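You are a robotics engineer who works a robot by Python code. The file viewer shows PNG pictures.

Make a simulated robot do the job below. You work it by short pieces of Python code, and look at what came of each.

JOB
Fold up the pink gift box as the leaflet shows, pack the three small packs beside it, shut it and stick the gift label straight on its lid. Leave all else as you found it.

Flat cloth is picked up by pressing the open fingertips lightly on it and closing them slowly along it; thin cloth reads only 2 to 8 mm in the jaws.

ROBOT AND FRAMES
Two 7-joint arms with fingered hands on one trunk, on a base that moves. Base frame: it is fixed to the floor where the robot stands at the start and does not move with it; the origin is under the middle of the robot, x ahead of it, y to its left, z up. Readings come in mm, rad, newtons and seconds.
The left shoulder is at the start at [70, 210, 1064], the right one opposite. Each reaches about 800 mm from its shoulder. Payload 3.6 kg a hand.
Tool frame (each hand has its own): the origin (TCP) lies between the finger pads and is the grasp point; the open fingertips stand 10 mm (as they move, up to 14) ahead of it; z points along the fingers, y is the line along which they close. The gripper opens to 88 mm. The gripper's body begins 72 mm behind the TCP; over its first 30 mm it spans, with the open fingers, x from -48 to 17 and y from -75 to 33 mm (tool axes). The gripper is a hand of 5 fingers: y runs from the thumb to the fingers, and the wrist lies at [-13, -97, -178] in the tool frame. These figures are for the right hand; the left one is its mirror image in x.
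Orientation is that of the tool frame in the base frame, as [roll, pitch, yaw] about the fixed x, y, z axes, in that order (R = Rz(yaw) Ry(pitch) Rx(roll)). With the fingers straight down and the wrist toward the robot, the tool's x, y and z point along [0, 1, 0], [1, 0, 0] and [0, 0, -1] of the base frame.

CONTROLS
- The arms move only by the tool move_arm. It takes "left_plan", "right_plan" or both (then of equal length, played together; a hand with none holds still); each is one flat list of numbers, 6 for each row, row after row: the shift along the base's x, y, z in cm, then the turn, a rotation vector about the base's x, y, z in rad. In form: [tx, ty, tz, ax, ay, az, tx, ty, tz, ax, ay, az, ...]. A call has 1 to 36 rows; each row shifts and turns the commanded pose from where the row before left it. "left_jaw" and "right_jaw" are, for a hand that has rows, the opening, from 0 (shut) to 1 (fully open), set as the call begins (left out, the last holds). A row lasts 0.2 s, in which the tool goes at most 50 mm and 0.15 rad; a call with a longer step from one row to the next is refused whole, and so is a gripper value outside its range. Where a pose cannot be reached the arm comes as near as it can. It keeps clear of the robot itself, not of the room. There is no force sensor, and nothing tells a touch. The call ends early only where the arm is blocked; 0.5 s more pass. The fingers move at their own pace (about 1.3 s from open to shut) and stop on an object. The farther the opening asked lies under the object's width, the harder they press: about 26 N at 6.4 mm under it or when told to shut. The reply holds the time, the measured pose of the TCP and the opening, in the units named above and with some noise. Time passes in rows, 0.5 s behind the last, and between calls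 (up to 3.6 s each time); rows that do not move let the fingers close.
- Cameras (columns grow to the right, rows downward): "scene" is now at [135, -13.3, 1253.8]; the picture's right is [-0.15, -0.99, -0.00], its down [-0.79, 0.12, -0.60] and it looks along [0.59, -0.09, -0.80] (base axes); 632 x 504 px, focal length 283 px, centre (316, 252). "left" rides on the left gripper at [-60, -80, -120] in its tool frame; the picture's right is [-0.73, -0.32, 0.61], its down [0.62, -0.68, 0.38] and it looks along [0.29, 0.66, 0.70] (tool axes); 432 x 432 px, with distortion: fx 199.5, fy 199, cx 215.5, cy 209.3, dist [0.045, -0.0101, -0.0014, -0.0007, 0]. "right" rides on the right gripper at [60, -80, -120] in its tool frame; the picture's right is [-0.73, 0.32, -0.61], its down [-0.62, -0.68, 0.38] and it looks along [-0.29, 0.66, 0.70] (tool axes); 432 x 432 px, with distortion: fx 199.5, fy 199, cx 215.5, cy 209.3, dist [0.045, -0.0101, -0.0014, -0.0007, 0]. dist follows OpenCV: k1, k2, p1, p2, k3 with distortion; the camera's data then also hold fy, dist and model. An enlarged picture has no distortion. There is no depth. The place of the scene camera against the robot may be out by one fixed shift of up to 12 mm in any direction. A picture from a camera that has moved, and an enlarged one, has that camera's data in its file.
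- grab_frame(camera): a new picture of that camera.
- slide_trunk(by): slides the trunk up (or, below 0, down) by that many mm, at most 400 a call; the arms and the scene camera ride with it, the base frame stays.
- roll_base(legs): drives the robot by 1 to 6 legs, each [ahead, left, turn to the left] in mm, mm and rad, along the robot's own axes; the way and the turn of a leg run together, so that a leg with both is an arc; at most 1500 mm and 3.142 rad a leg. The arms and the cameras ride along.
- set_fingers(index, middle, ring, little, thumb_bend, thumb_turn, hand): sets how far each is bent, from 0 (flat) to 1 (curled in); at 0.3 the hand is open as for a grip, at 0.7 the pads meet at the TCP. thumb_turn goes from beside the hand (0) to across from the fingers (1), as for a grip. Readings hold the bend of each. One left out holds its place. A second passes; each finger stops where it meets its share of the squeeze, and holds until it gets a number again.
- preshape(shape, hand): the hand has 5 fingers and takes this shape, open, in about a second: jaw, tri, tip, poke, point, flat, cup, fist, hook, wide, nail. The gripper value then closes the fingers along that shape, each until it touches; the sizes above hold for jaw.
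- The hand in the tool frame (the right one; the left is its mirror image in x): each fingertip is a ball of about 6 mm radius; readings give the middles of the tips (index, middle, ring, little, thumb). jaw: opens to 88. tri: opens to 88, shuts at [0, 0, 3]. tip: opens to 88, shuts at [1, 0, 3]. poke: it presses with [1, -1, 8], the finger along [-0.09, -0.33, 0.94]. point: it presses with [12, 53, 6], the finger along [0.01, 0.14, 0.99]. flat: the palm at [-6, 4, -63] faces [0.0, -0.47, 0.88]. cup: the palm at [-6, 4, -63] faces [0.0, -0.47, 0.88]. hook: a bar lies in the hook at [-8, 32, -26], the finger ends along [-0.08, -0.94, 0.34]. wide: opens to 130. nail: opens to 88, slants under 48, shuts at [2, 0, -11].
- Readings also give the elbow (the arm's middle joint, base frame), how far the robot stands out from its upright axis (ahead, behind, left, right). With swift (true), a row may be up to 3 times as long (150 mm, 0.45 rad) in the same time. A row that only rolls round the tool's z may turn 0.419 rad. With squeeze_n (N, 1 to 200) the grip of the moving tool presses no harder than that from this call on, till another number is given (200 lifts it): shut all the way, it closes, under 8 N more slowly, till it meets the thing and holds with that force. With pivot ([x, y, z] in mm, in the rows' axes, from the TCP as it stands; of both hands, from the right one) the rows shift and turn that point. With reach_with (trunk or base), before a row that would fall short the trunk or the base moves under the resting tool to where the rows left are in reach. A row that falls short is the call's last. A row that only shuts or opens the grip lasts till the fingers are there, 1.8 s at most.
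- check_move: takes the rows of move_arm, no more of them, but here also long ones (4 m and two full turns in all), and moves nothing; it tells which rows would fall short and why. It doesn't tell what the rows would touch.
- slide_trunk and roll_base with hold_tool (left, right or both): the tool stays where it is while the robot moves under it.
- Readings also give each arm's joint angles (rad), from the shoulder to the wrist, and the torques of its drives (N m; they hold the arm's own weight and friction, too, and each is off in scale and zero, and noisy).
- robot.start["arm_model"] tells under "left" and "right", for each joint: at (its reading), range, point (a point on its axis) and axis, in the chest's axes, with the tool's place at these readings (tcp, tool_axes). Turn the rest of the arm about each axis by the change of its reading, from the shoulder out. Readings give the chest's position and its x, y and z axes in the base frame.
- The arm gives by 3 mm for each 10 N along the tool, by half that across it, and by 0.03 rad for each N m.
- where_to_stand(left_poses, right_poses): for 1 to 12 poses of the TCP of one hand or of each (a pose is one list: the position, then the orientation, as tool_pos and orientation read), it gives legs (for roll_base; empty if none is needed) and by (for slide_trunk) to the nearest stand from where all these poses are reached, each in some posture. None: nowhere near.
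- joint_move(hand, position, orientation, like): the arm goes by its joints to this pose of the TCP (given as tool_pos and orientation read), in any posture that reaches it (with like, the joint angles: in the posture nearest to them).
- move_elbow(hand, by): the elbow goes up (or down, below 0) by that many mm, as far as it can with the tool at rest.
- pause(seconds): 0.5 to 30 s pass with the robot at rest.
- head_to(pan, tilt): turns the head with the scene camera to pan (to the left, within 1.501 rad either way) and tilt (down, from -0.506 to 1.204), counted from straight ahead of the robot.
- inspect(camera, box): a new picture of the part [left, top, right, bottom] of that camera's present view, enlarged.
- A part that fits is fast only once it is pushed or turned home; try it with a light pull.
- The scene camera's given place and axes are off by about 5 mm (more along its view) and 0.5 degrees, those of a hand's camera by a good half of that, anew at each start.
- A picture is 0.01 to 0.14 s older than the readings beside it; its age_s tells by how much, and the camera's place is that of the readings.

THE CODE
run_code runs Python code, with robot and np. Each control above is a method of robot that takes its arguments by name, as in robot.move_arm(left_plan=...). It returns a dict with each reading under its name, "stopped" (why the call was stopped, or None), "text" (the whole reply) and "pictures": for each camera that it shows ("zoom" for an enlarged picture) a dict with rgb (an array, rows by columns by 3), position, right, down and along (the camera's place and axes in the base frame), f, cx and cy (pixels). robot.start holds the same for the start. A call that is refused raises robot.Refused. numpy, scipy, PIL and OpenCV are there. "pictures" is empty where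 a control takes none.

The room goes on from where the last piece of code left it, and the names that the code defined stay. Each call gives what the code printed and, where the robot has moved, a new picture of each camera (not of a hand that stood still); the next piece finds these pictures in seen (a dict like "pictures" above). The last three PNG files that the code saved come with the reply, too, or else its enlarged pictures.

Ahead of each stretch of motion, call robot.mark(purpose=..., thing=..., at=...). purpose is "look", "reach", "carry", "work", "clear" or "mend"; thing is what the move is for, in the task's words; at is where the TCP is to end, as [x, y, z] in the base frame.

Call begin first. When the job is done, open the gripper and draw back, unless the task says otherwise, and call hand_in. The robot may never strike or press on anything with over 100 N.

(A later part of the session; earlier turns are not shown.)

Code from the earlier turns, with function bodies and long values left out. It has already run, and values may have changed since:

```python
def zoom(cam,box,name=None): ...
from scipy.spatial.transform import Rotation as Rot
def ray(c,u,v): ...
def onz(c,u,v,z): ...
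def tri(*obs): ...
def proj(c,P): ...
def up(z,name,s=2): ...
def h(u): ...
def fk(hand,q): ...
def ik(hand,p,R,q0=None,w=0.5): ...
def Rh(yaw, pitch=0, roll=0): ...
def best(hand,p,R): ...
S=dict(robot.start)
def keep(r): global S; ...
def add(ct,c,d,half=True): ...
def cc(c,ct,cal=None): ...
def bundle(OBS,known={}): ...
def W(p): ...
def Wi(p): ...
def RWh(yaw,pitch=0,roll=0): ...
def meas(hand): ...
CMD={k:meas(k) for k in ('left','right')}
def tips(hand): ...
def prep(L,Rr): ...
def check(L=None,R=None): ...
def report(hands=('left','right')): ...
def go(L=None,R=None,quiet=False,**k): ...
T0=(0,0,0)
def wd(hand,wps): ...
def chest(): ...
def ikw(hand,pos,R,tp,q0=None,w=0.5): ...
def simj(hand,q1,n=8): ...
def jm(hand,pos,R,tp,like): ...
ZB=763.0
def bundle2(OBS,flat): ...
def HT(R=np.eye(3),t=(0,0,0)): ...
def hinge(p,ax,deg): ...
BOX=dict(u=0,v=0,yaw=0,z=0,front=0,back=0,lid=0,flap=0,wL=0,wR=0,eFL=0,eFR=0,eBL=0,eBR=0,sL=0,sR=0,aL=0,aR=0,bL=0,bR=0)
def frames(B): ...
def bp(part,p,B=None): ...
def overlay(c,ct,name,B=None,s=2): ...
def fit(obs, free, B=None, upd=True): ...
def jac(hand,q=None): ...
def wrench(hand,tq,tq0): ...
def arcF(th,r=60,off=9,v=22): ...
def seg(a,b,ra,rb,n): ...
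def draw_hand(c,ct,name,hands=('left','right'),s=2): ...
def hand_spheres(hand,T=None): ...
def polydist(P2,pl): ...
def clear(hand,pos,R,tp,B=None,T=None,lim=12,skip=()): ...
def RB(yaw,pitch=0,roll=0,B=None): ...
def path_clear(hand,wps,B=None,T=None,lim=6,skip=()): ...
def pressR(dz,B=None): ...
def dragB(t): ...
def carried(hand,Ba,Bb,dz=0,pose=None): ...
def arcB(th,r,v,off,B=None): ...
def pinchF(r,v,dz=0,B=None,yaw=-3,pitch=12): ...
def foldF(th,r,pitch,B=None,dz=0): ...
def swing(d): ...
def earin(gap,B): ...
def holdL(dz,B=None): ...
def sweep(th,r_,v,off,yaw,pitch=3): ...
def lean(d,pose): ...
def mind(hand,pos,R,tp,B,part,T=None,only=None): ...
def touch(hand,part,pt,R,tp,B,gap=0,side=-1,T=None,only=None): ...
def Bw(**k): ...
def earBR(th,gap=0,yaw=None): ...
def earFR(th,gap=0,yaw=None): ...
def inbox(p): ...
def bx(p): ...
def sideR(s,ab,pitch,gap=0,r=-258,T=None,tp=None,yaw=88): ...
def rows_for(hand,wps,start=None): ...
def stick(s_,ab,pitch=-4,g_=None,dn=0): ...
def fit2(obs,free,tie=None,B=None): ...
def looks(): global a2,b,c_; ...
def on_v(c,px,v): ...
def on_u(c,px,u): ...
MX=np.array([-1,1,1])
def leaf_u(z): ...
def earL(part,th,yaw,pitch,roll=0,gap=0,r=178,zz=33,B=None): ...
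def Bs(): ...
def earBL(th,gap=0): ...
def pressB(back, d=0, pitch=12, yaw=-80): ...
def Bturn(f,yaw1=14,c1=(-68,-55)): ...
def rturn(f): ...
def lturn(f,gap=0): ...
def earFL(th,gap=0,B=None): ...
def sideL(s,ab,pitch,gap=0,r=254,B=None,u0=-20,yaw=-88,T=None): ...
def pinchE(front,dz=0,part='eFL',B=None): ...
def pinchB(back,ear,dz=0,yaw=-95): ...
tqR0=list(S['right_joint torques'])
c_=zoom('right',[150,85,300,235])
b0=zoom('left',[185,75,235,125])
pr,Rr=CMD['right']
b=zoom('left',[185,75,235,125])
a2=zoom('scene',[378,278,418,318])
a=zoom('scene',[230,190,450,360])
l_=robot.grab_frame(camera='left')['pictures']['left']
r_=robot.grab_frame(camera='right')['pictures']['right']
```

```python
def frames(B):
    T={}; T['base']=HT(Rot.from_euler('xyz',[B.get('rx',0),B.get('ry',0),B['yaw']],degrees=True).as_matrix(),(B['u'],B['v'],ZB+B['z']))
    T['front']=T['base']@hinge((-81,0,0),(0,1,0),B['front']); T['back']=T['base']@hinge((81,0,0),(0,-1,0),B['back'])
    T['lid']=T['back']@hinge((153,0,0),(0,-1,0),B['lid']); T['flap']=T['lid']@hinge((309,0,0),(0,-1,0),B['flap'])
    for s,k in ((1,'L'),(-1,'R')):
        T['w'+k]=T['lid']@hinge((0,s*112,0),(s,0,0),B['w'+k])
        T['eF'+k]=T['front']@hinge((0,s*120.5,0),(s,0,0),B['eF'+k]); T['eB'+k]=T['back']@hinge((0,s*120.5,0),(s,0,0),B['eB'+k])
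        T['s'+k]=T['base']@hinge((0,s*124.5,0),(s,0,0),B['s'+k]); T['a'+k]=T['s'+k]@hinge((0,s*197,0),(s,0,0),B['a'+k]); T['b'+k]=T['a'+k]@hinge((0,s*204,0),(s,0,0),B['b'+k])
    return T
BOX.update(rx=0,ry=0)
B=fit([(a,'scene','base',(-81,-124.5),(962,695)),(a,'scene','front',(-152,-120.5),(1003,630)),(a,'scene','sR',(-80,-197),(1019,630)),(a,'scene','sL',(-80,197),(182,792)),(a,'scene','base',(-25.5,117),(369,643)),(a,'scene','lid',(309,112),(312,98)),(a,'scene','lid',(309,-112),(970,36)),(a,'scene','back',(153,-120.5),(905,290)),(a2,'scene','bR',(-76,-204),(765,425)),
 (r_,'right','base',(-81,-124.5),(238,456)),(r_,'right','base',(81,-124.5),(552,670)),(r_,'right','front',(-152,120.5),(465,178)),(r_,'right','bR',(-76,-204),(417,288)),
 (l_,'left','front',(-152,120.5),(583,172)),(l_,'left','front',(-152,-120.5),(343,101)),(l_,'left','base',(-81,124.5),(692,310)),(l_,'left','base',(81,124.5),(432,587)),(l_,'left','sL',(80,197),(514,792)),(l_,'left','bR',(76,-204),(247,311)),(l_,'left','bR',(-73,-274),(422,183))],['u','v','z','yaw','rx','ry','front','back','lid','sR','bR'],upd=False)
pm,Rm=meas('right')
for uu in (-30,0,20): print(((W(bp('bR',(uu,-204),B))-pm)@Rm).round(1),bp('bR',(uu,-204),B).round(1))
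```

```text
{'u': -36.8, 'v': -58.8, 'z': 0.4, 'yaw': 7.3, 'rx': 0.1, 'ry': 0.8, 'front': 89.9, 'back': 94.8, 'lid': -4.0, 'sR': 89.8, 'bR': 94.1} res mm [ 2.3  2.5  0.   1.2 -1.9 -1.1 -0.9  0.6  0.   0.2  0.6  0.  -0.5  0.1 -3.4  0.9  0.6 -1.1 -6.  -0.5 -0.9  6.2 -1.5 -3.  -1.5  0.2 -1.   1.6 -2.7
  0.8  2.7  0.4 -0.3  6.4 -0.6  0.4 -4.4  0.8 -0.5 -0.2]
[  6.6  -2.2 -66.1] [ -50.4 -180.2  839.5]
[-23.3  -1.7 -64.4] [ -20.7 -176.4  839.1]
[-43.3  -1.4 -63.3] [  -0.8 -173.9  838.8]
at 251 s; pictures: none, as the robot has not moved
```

```python
BOX.update(B); BOX.update(rx=0,ry=0,z=0)
robot.mark(purpose='work',thing='press the right rim and sweep its tabs into the slots',at=(CMD['right'][0]+[0,0,-18]).tolist())
r=keep(robot.set_fingers(index=0.735,middle=0.735,ring=0.735,little=0.735,hand='right'))
tqR0=list(S['right_joint torques']); print(S['right_fingertips'],[inbox(t).round(1) for t in tips('right')])
pm,Rm=meas('right'); pr,Rr=CMD['right']
go(None,[(np.r_[Wi(pr)[:2]+[3,2],759.],Rot.from_euler('z',3,degrees=True).as_matrix()@Rr,T0,4)])
print(wrench('right',S['right_joint torques'],tqR0),S['right_fingertips'],[inbox(t).round(1) for t in tips('right')])
b=zoom('left',[178,82,228,132]); up(b,'b.png')
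a2=zoom('scene',[378,272,418,312]); up(a2,'a.png')
c_=zoom('left',[110,50,240,180]); up(c_,'c.png')
```

```text
[[4.3, -0.1, 0.6], [-9.6, 1.5, -1.0], [-22.3, 1.4, -3.9], [-34.0, 3.9, -13.2], [85.5, -27.8, -49.2]] [array([ -23.8, -100.5,   12.3]), array([ -9.9, -99.7,  14.8]), array([   2.6, -100.9,   18. ]), array([  14. , -101.2,   28.1]), array([-107.5, -137.1,   50.8])]
right tcp [ -40.6 -157.2  769. ] err [-2.6  1.1 10. ] rot [ 0.4  0.1 -0.2] w 82.1 elbow [-252.1 -415.7 1032.2]
   tips [[-46.0, -159.5, 769.9], [-31.4, -154.7, 770.8], [-17.6, -153.9, 774.4], [-7.7, -151.9, 784.3], [-121.3, -208.7, 805.7]]
   q [0.609, 0.836, -1.098, 1.45, 1.981, -1.0, -1.641] tq [0.36, 6.02, -2.39, -4.54, -3.16, 1.28, -0.5] bend [0.73, 0.73, 0.73, 0.72, 0.36, 0.14]
[-6.6 -2.1 33.2 -0.3 -0.3 -0.2] [[5.6, -1.1, -1.5], [-9.6, 1.5, -1.0], [-23.5, 1.0, -4.2], [-34.0, 3.9, -13.2], [85.5, -27.8, -49.2]] [array([-21.9, -98.7,   6.9]), array([ -6.8, -95.7,   7.8]), array([  7. , -96.8,  11.4]), array([ 17. , -96.1,  21.3]), array([-102.8, -138. ,   42.7])]
at 254 s; pictures: scene, right, b.png, a.png, c.png
```

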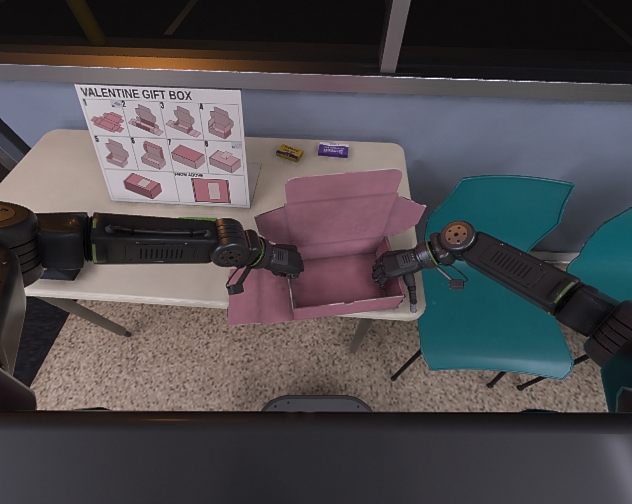

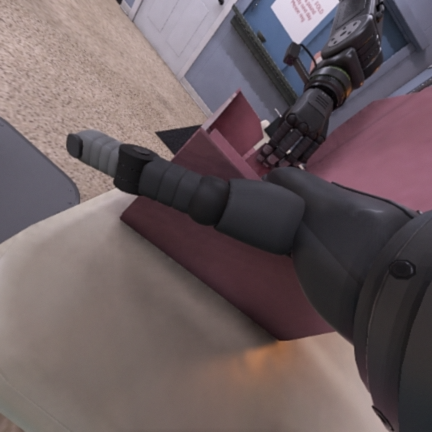

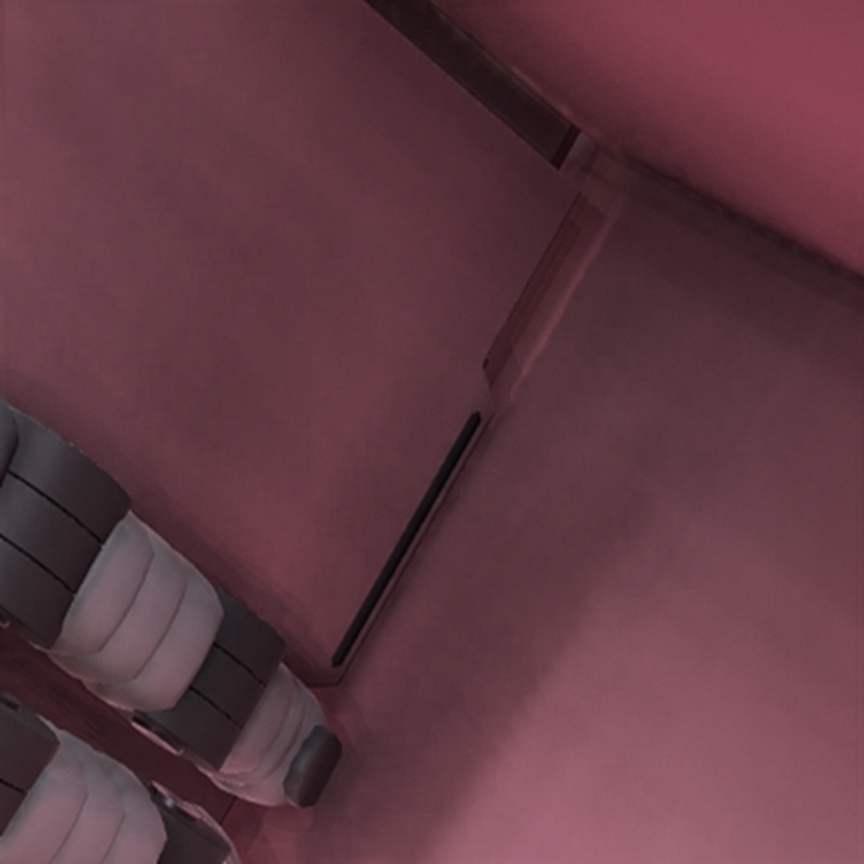

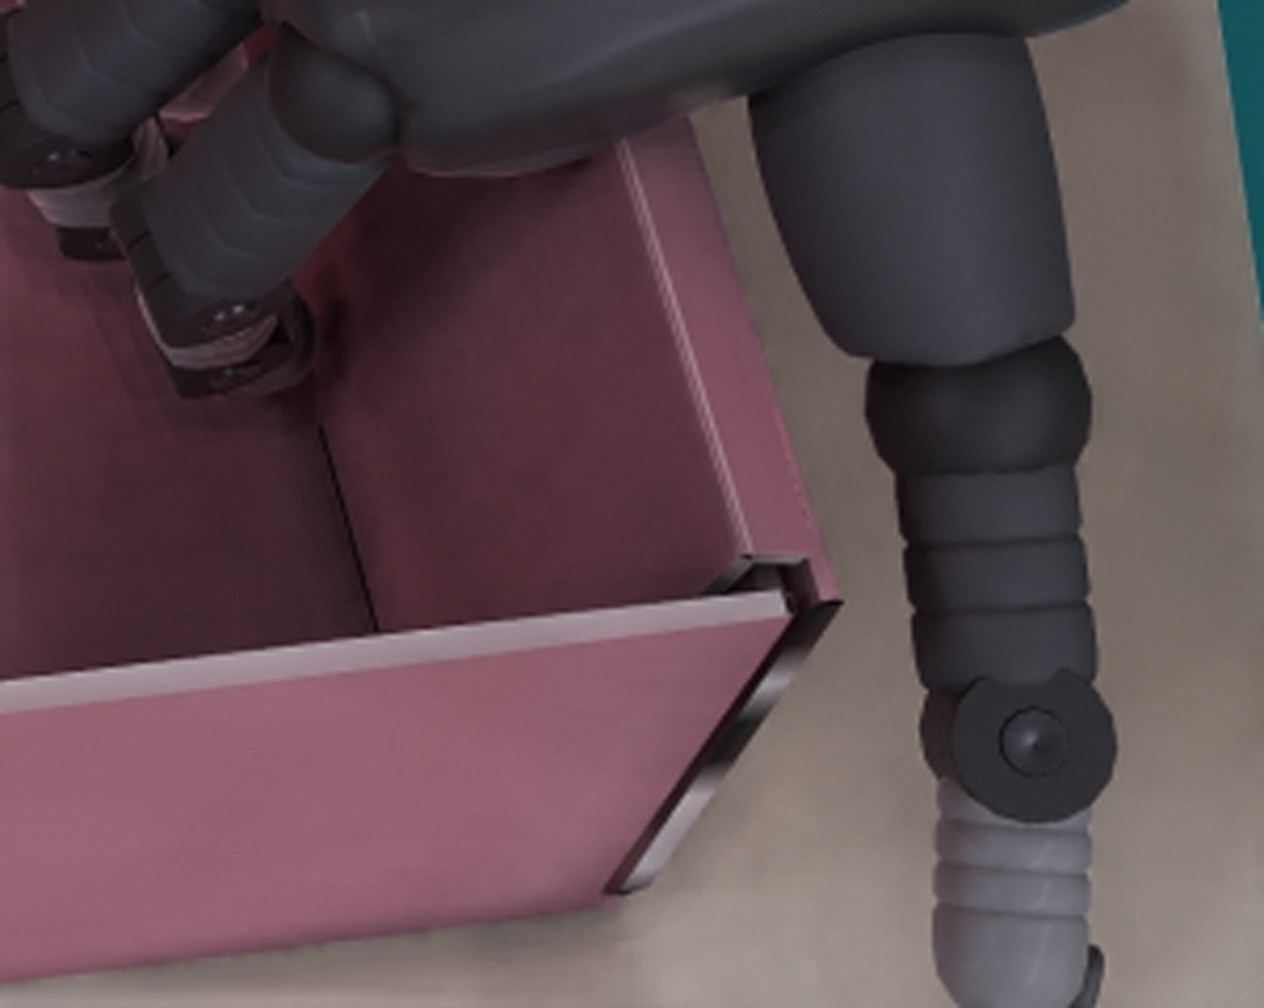

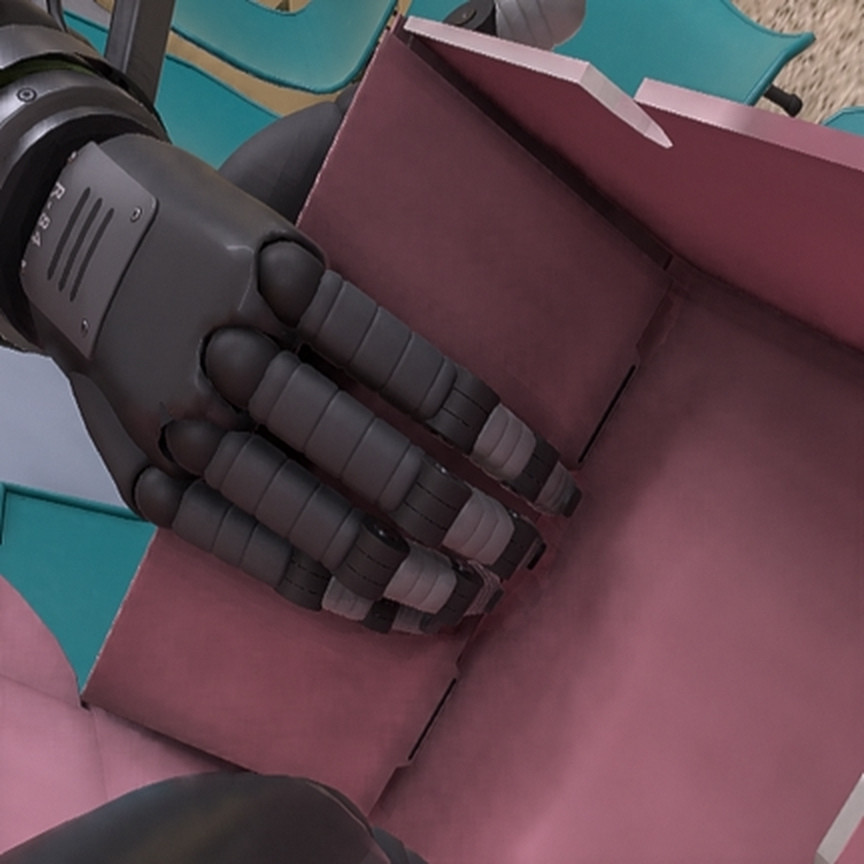

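```python
r=keep(robot.set_fingers(index=0.785,middle=0.785,ring=0.785,little=0.785,hand='right'))
report(('right',)); print(wrench('right',S['right_joint torques'],tqR0),S['right_fingertips'],[inbox(t).round(1) for t in tips('right')])
b=zoom('left',[178,82,228,132]); up(b,'b.png')
a2=zoom('scene',[378,272,418,312]); up(a2,'a.png')
```

```text
right tcp [ -38.2 -156.9  768.1] err [-0.2  1.4  9.1] rot [ 0.1 -0.2 -0.1] w 79.6 elbow [-249.7 -414.7 1031.1]
   tips [[-42.0, -164.6, 772.6], [-28.7, -162.6, 774.7], [-17.0, -161.5, 780.8], [-1.8, -161.2, 788.1], [-119.0, -208.3, 804.7]]
   q [0.611, 0.833, -1.101, 1.452, 1.972, -0.995, -1.641] tq [0.89, 8.08, -1.99, -4.52, -2.83, 0.69, -0.13] bend [0.77, 0.77, 0.77, 0.78, 0.36, 0.14]
[-3.9  1.4 28.4 -0.2 -0.4  0. ] [[4.7, -5.7, -6.3], [-8.9, -5.3, -7.7], [-20.9, -4.6, -13.2], [-36.3, -4.8, -20.0], [85.5, -27.8, -49.2]] [array([ -18.6, -104.3,    9.6]), array([  -5.1, -104. ,   11.7]), array([   6.6, -104.4,   17.8]), array([  21.7, -105.9,   25.1]), array([-100.5, -137.9,   41.7])]
at 255 s; pictures: scene, b.png, a.png
```

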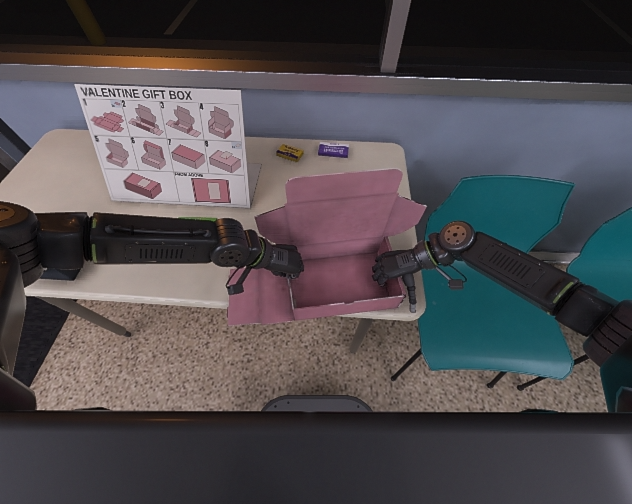

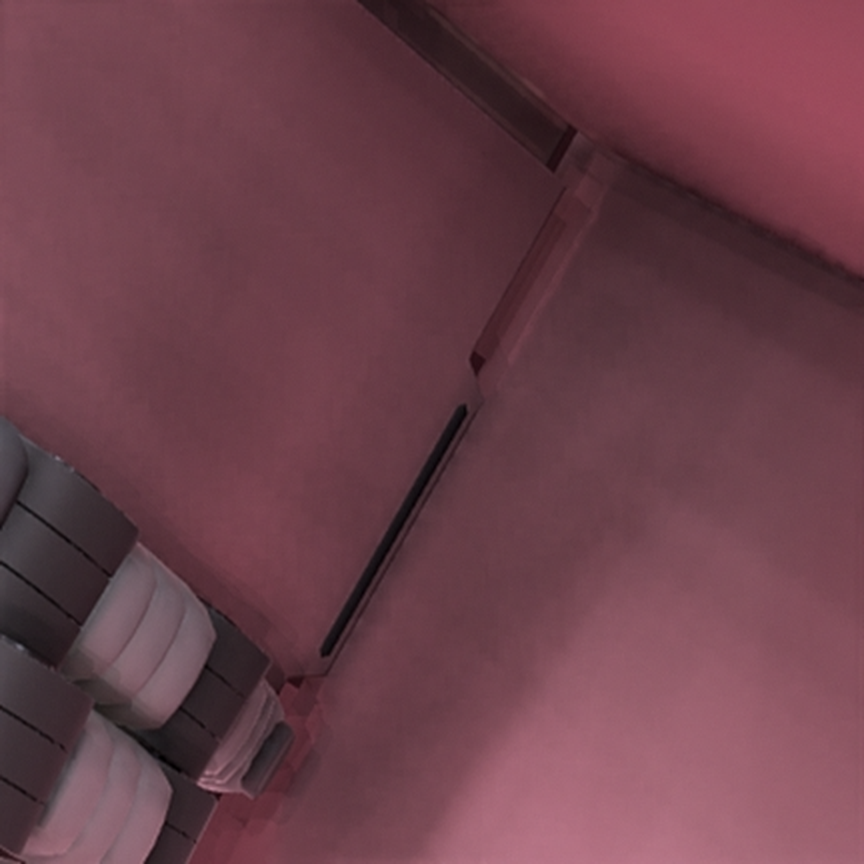

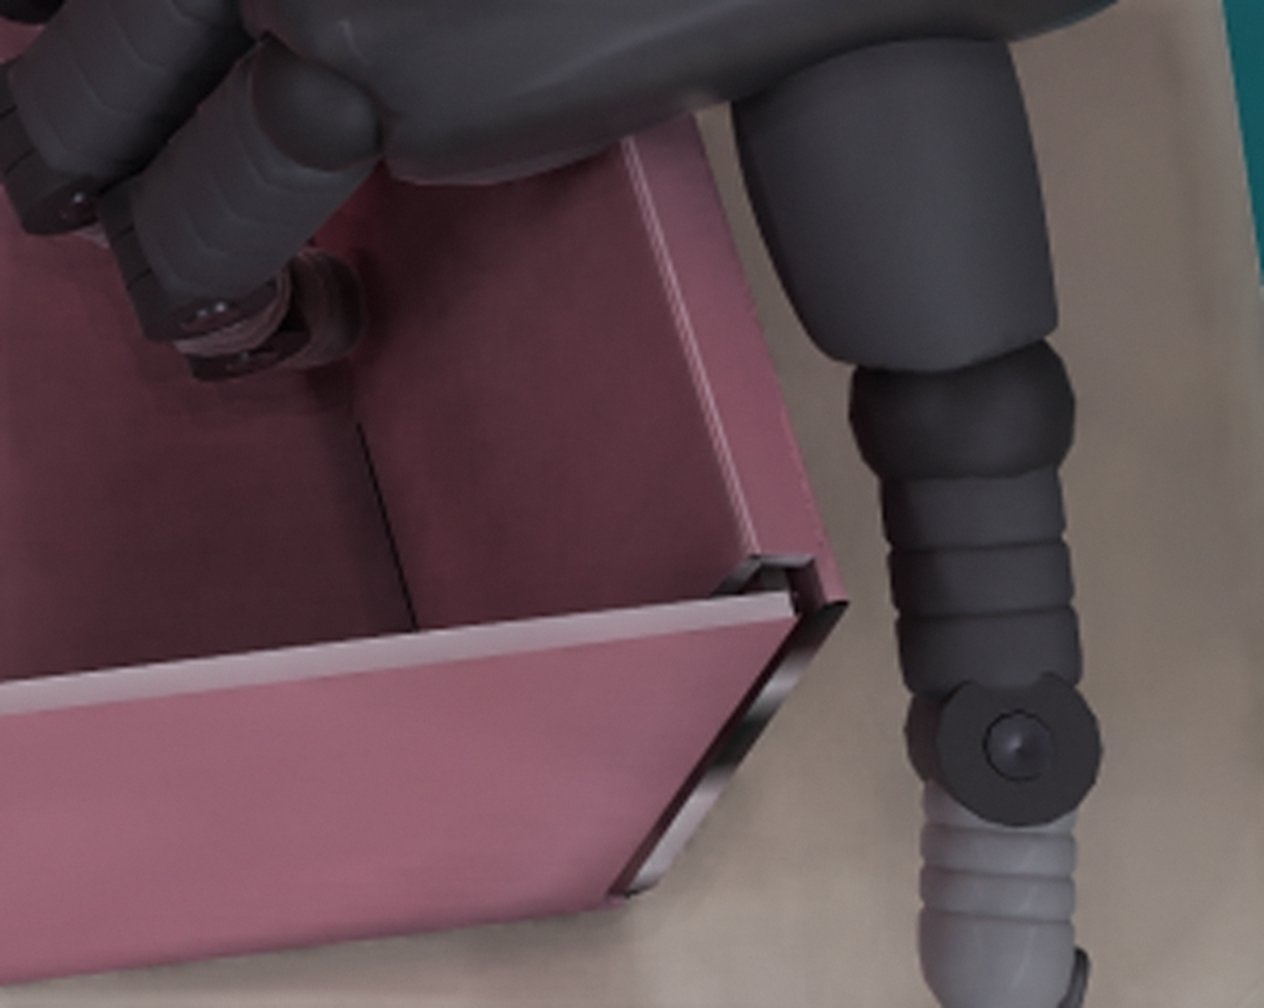

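```python
r=keep(robot.set_fingers(index=0.825,middle=0.825,ring=0.825,little=0.825,hand='right'))
report(('right',)); print(wrench('right',S['right_joint torques'],tqR0),S['right_fingertips'],[inbox(t).round(1) for t in tips('right')])
b=zoom('left',[178,82,228,132]); up(b,'b.png')
a2=zoom('scene',[378,272,418,312]); up(a2,'a.png')
```

```text
right tcp [ -38.1 -155.5  768. ] err [-0.1  2.8  9. ] rot [ 0.5 -0.5  0.2] w 76.9 elbow [-250.3 -414.4 1031.5]
   tips [[-41.5, -167.3, 776.0], [-29.7, -166.9, 779.7], [-17.1, -165.1, 782.9], [-3.7, -165.3, 790.8], [-118.8, -207.6, 803.8]]
   q [0.609, 0.829, -1.098, 1.447, 1.979, -0.998, -1.653] tq [0.47, 10.29, -1.7, -6.05, -3.37, 0.36, 0.06] bend [0.8, 0.8, 0.8, 0.8, 0.36, 0.14]
[-4.   5.8 28.  -0.1 -0.7 -0.1] [[4.7, -8.7, -10.8], [-7.2, -9.3, -14.1], [-20.1, -8.8, -16.5], [-33.8, -9.2, -24.0], [85.5, -27.8, -49.2]] [array([ -18.5, -107. ,   13. ]), array([  -6.7, -108.1,   16.7]), array([   6. , -107.9,   19.9]), array([  19.4, -109.8,   27.8]), array([-100.2, -137.2,   40.8])]
at 256 s; pictures: scene, b.png, a.png
```

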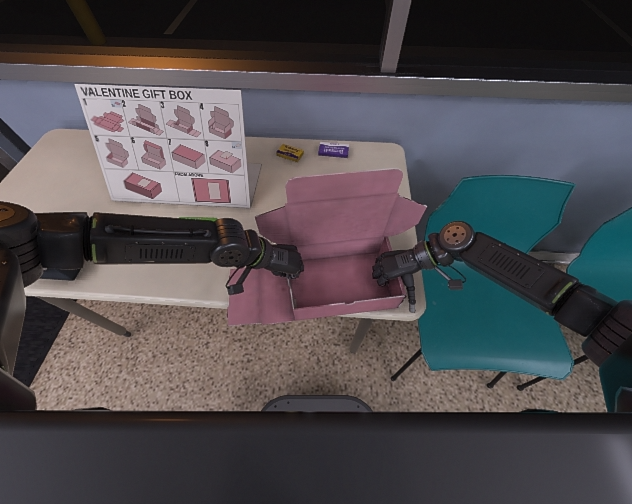

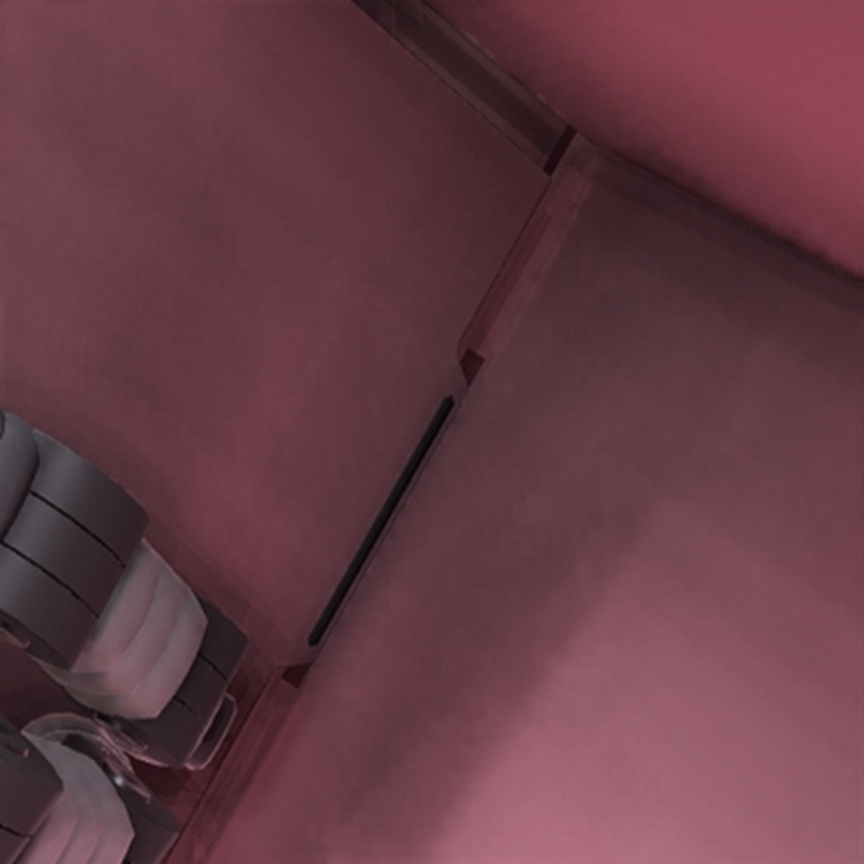

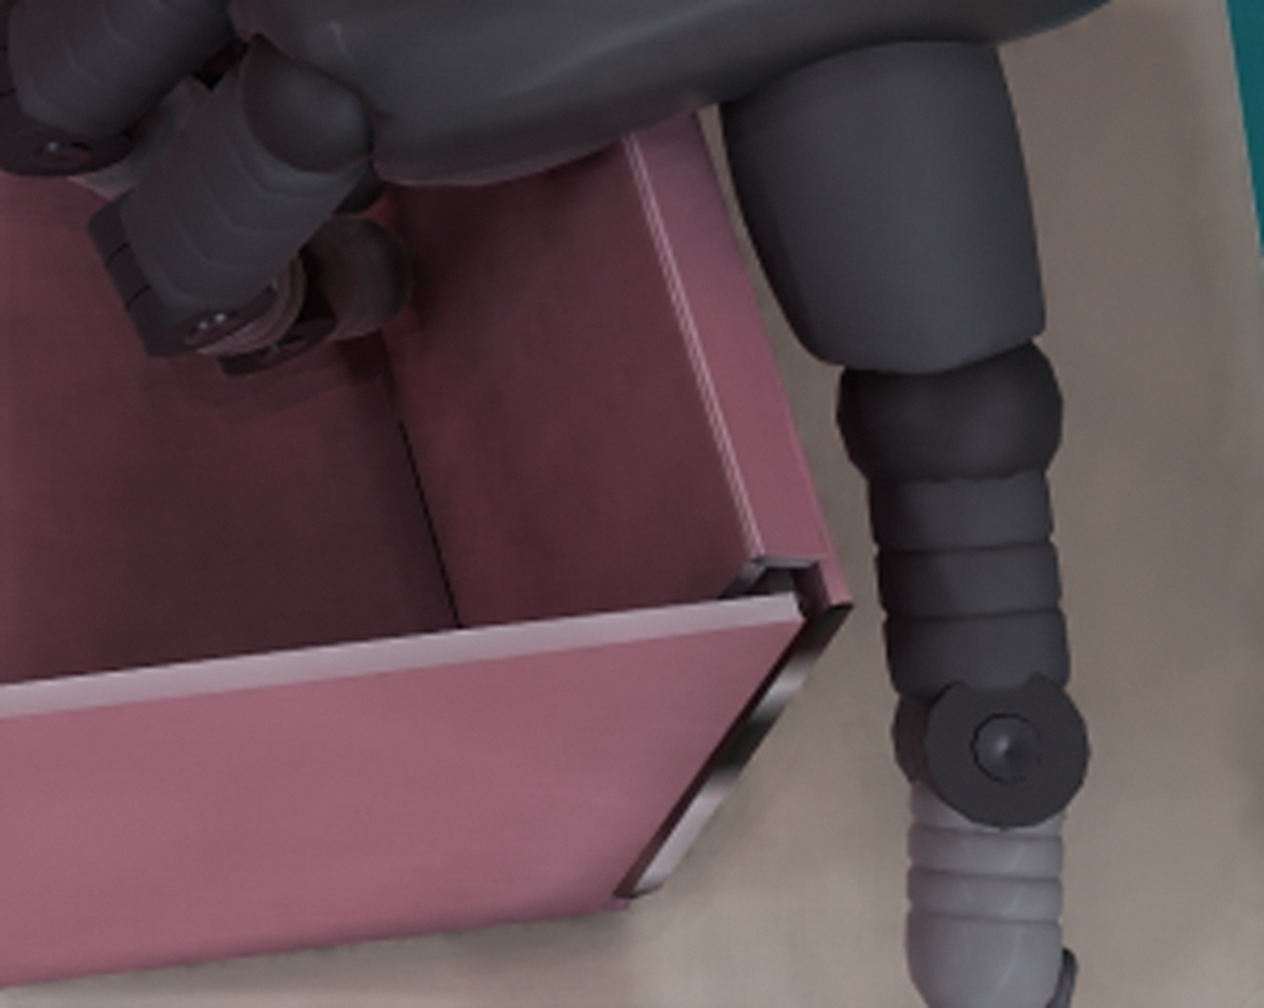

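```python
r=keep(robot.set_fingers(index=0.845,middle=0.845,ring=0.845,little=0.845,hand='right'))
report(('right',)); print(wrench('right',S['right_joint torques'],tqR0),S['right_fingertips'],[inbox(t).round(1) for t in tips('right')])
b=zoom('left',[178,82,228,132]); up(b,'b.png')
a2=zoom('scene',[378,272,418,312]); up(a2,'a.png')
```

```text
right tcp [ -38.4 -155.5  768. ] err [-0.4  2.8  9. ] rot [ 0.4 -0.3  0.2] w 75.4 elbow [-250.3 -414.4 1031.5]
   tips [[-41.2, -169.0, 778.2], [-28.7, -166.2, 782.5], [-16.8, -165.2, 783.1], [-3.8, -165.3, 791.6], [-119.0, -207.5, 804.2]]
   q [0.609, 0.829, -1.098, 1.447, 1.977, -1.0, -1.651] tq [0.63, 10.35, -1.14, -5.89, -3.38, 0.63, -0.02] bend [0.81, 0.81, 0.8, 0.81, 0.36, 0.14]
[-4.3  5.6 27.6 -0.1 -0.5  0. ] [[4.2, -9.9, -13.3], [-8.8, -8.1, -16.6], [-20.7, -8.9, -16.8], [-34.0, -8.9, -24.9], [85.5, -27.8, -49.2]] [array([ -18.3, -108.7,   15.2]), array([  -5.6, -107.5,   19.5]), array([   6.3, -108.1,   20.1]), array([  19.3, -109.8,   28.6]), array([-100.4, -137.1,   41.2])]
at 257 s; pictures: scene, b.png, a.png
```

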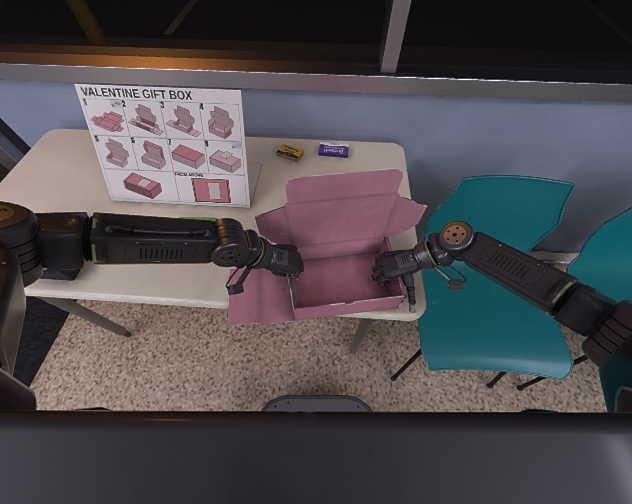

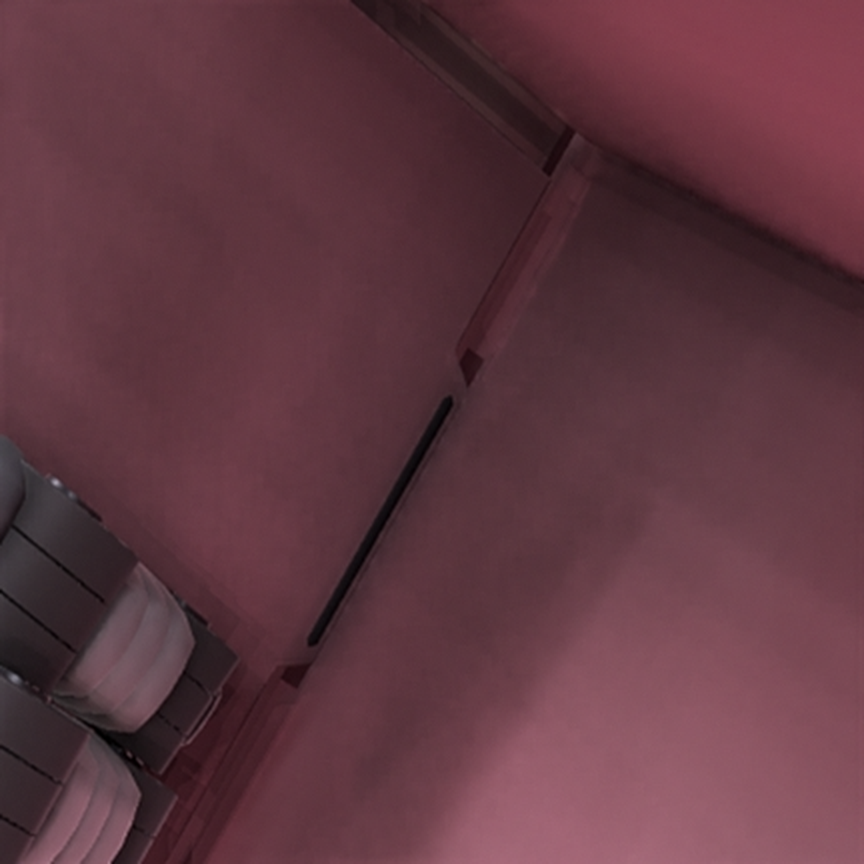

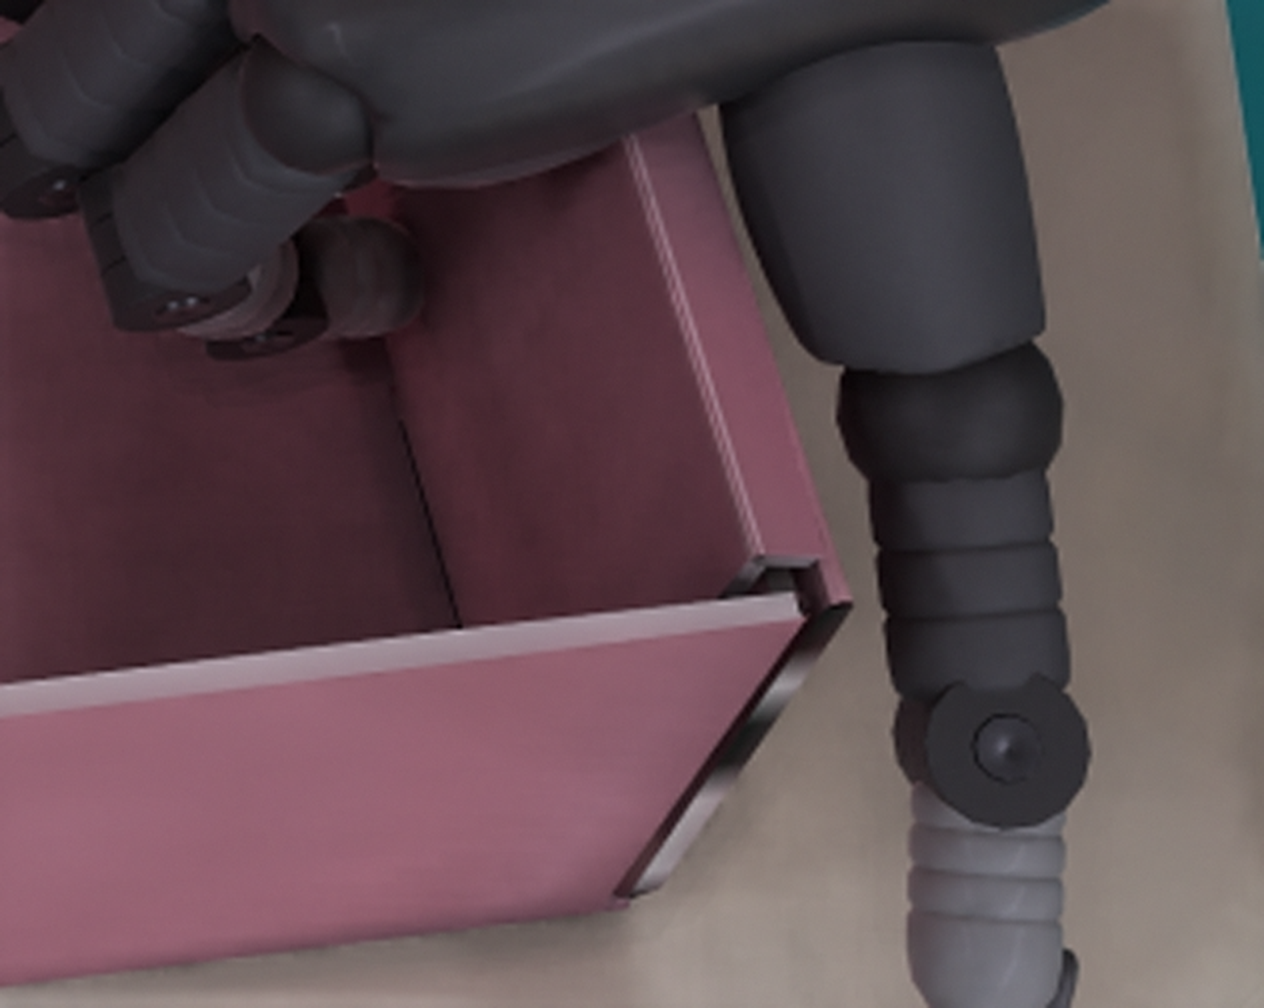

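```python
pr,Rr=CMD['right']; pc_=np.array([-10,-3,-68.])
def rock(deg,pose=None,hand='right'):
    p,R=pose or CMD[hand]; pc=pc_*(MX if hand=='left' else 1)
    ax_=R[:,0]  # tool x
    Rn=Rot.from_rotvec(ax_*np.radians(deg)).as_matrix()@R
    return (Wi(p+R@pc),Rn,pc)
w=rock(4); tpt=np.array([-9,-9,-14.])
print(inbox(Wi(W(w[0])+w[1]@(tpt-pc_)))-inbox(Wi(pr+Rr@tpt)))
go(None,[(*w,3)])
print(wrench('right',S['right_joint torques'],tqR0),S['right_fingertips'],[inbox(t).round(1) for t in tips('right')])
b=zoom('left',[178,82,228,132]); up(b,'b.png')
a2=zoom('scene',[378,272,418,312]); up(a2,'a.png')
```

```text
[ 0.1 -3.8 -0.4]
right tcp [ -39.6 -155.4  765.6] err [-2.3  7.5  7.8] rot [ 0.7 -0.2  0.5] w 74.8 elbow [-247.2 -416.3 1036.6]
   tips [[-42.8, -168.5, 778.3], [-29.6, -164.8, 782.1], [-18.5, -163.9, 782.6], [-5.2, -163.5, 790.1], [-120.5, -205.0, 804.2]]
   q [0.634, 0.838, -1.129, 1.48, 1.904, -0.979, -1.58] tq [1.94, 13.15, -0.58, -7.15, -3.57, 0.26, 0.12] bend [0.81, 0.82, 0.81, 0.81, 0.36, 0.14]
[-5.2 10.5 25.6  0.  -0.7  0.1] [[4.5, -9.8, -15.0], [-9.3, -7.7, -17.8], [-20.4, -8.5, -17.9], [-34.0, -8.9, -24.9], [85.5, -27.8, -49.2]] [array([ -19.9, -108. ,   15.3]), array([  -6.3, -106.1,   19.1]), array([   4.8, -106.5,   19.6]), array([  18.1, -107.8,   27.1]), array([-101.6, -134.4,   41.2])]
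at 258 s; pictures: scene, right, b.png, a.png
```

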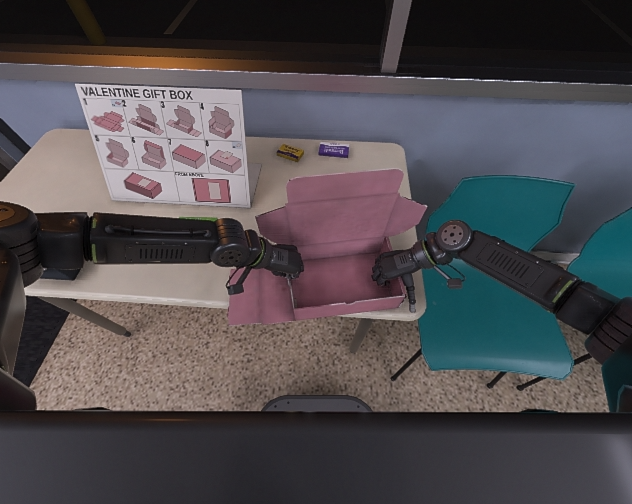

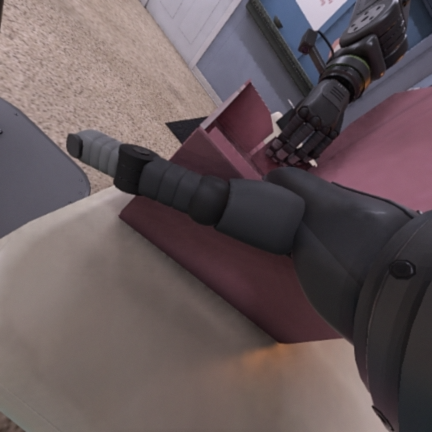

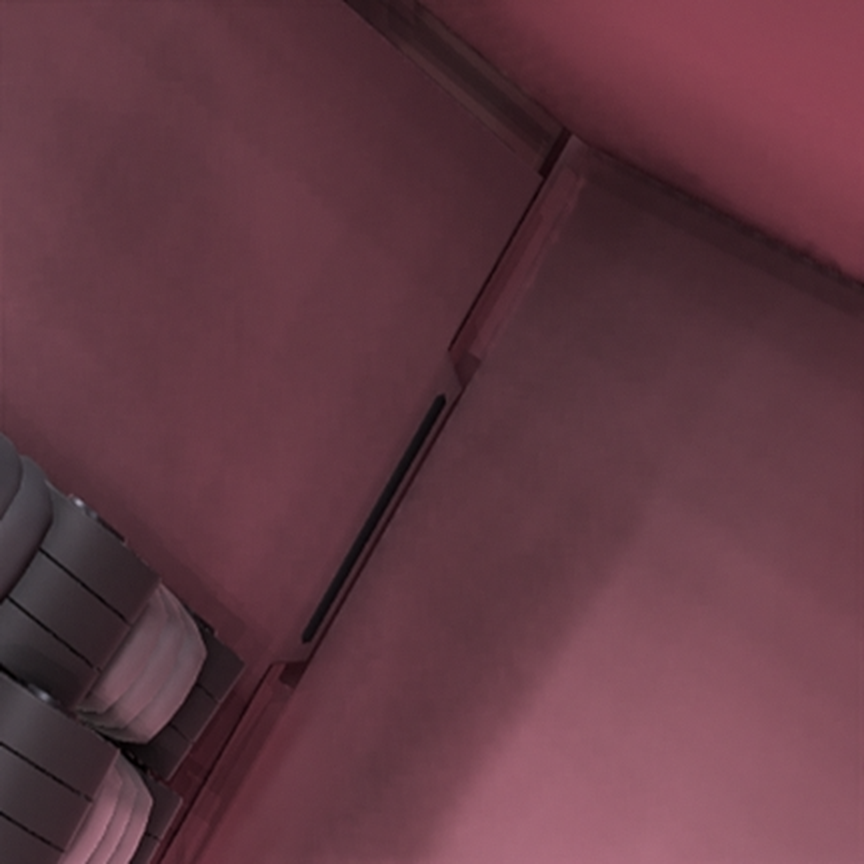

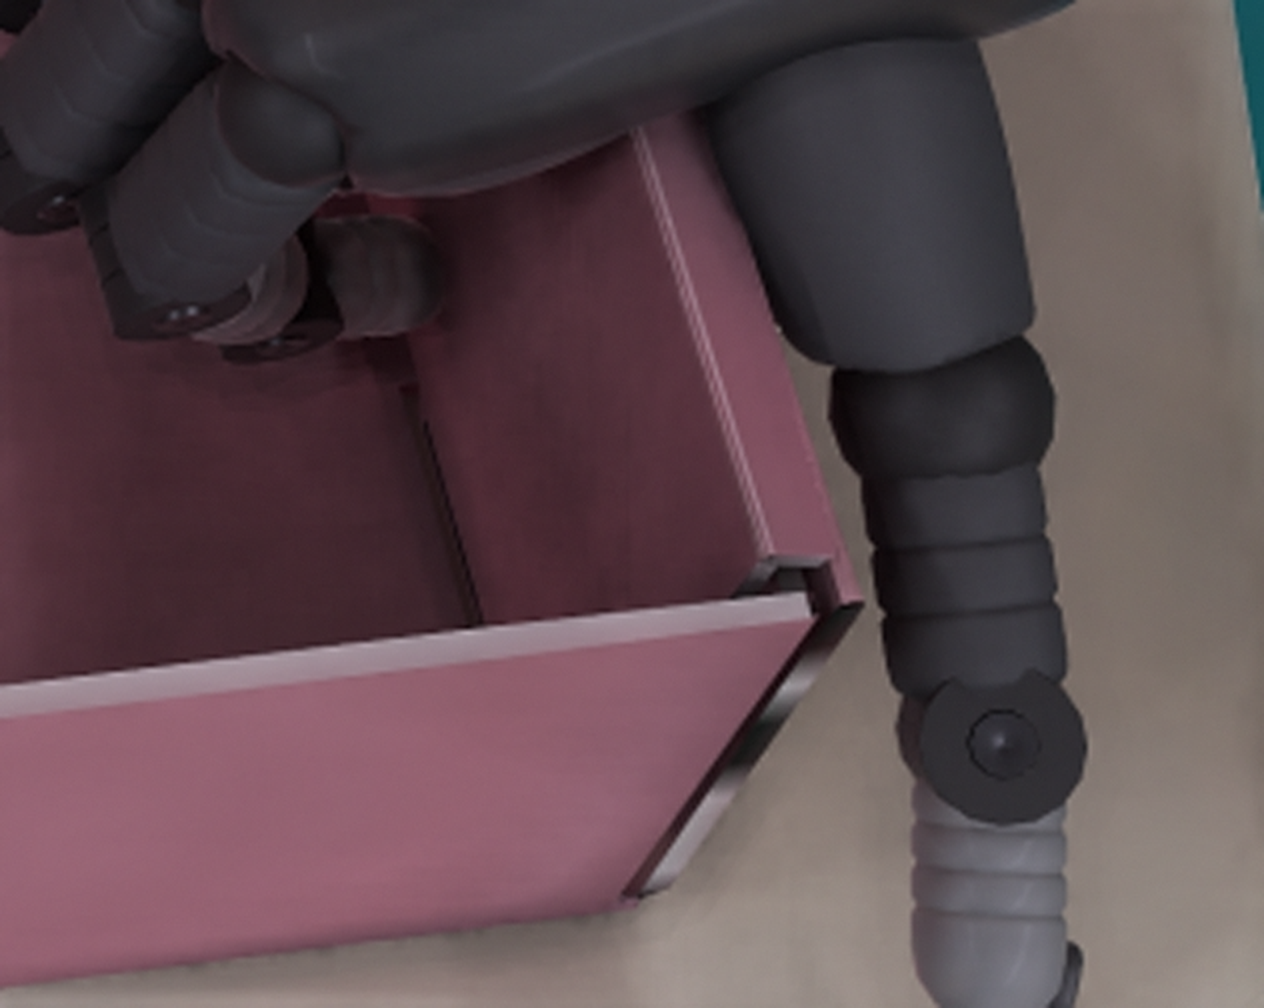

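```python
c_=zoom('left',[110,50,240,180]); up(c_,'c.png')
r_=zoom('right',[190,110,330,250]); up(r_,'b.png')
a=zoom('scene',[365,228,435,300]); up(a,'a.png')
```

```text
at 258 s; pictures: c.png, b.png, a.png
```

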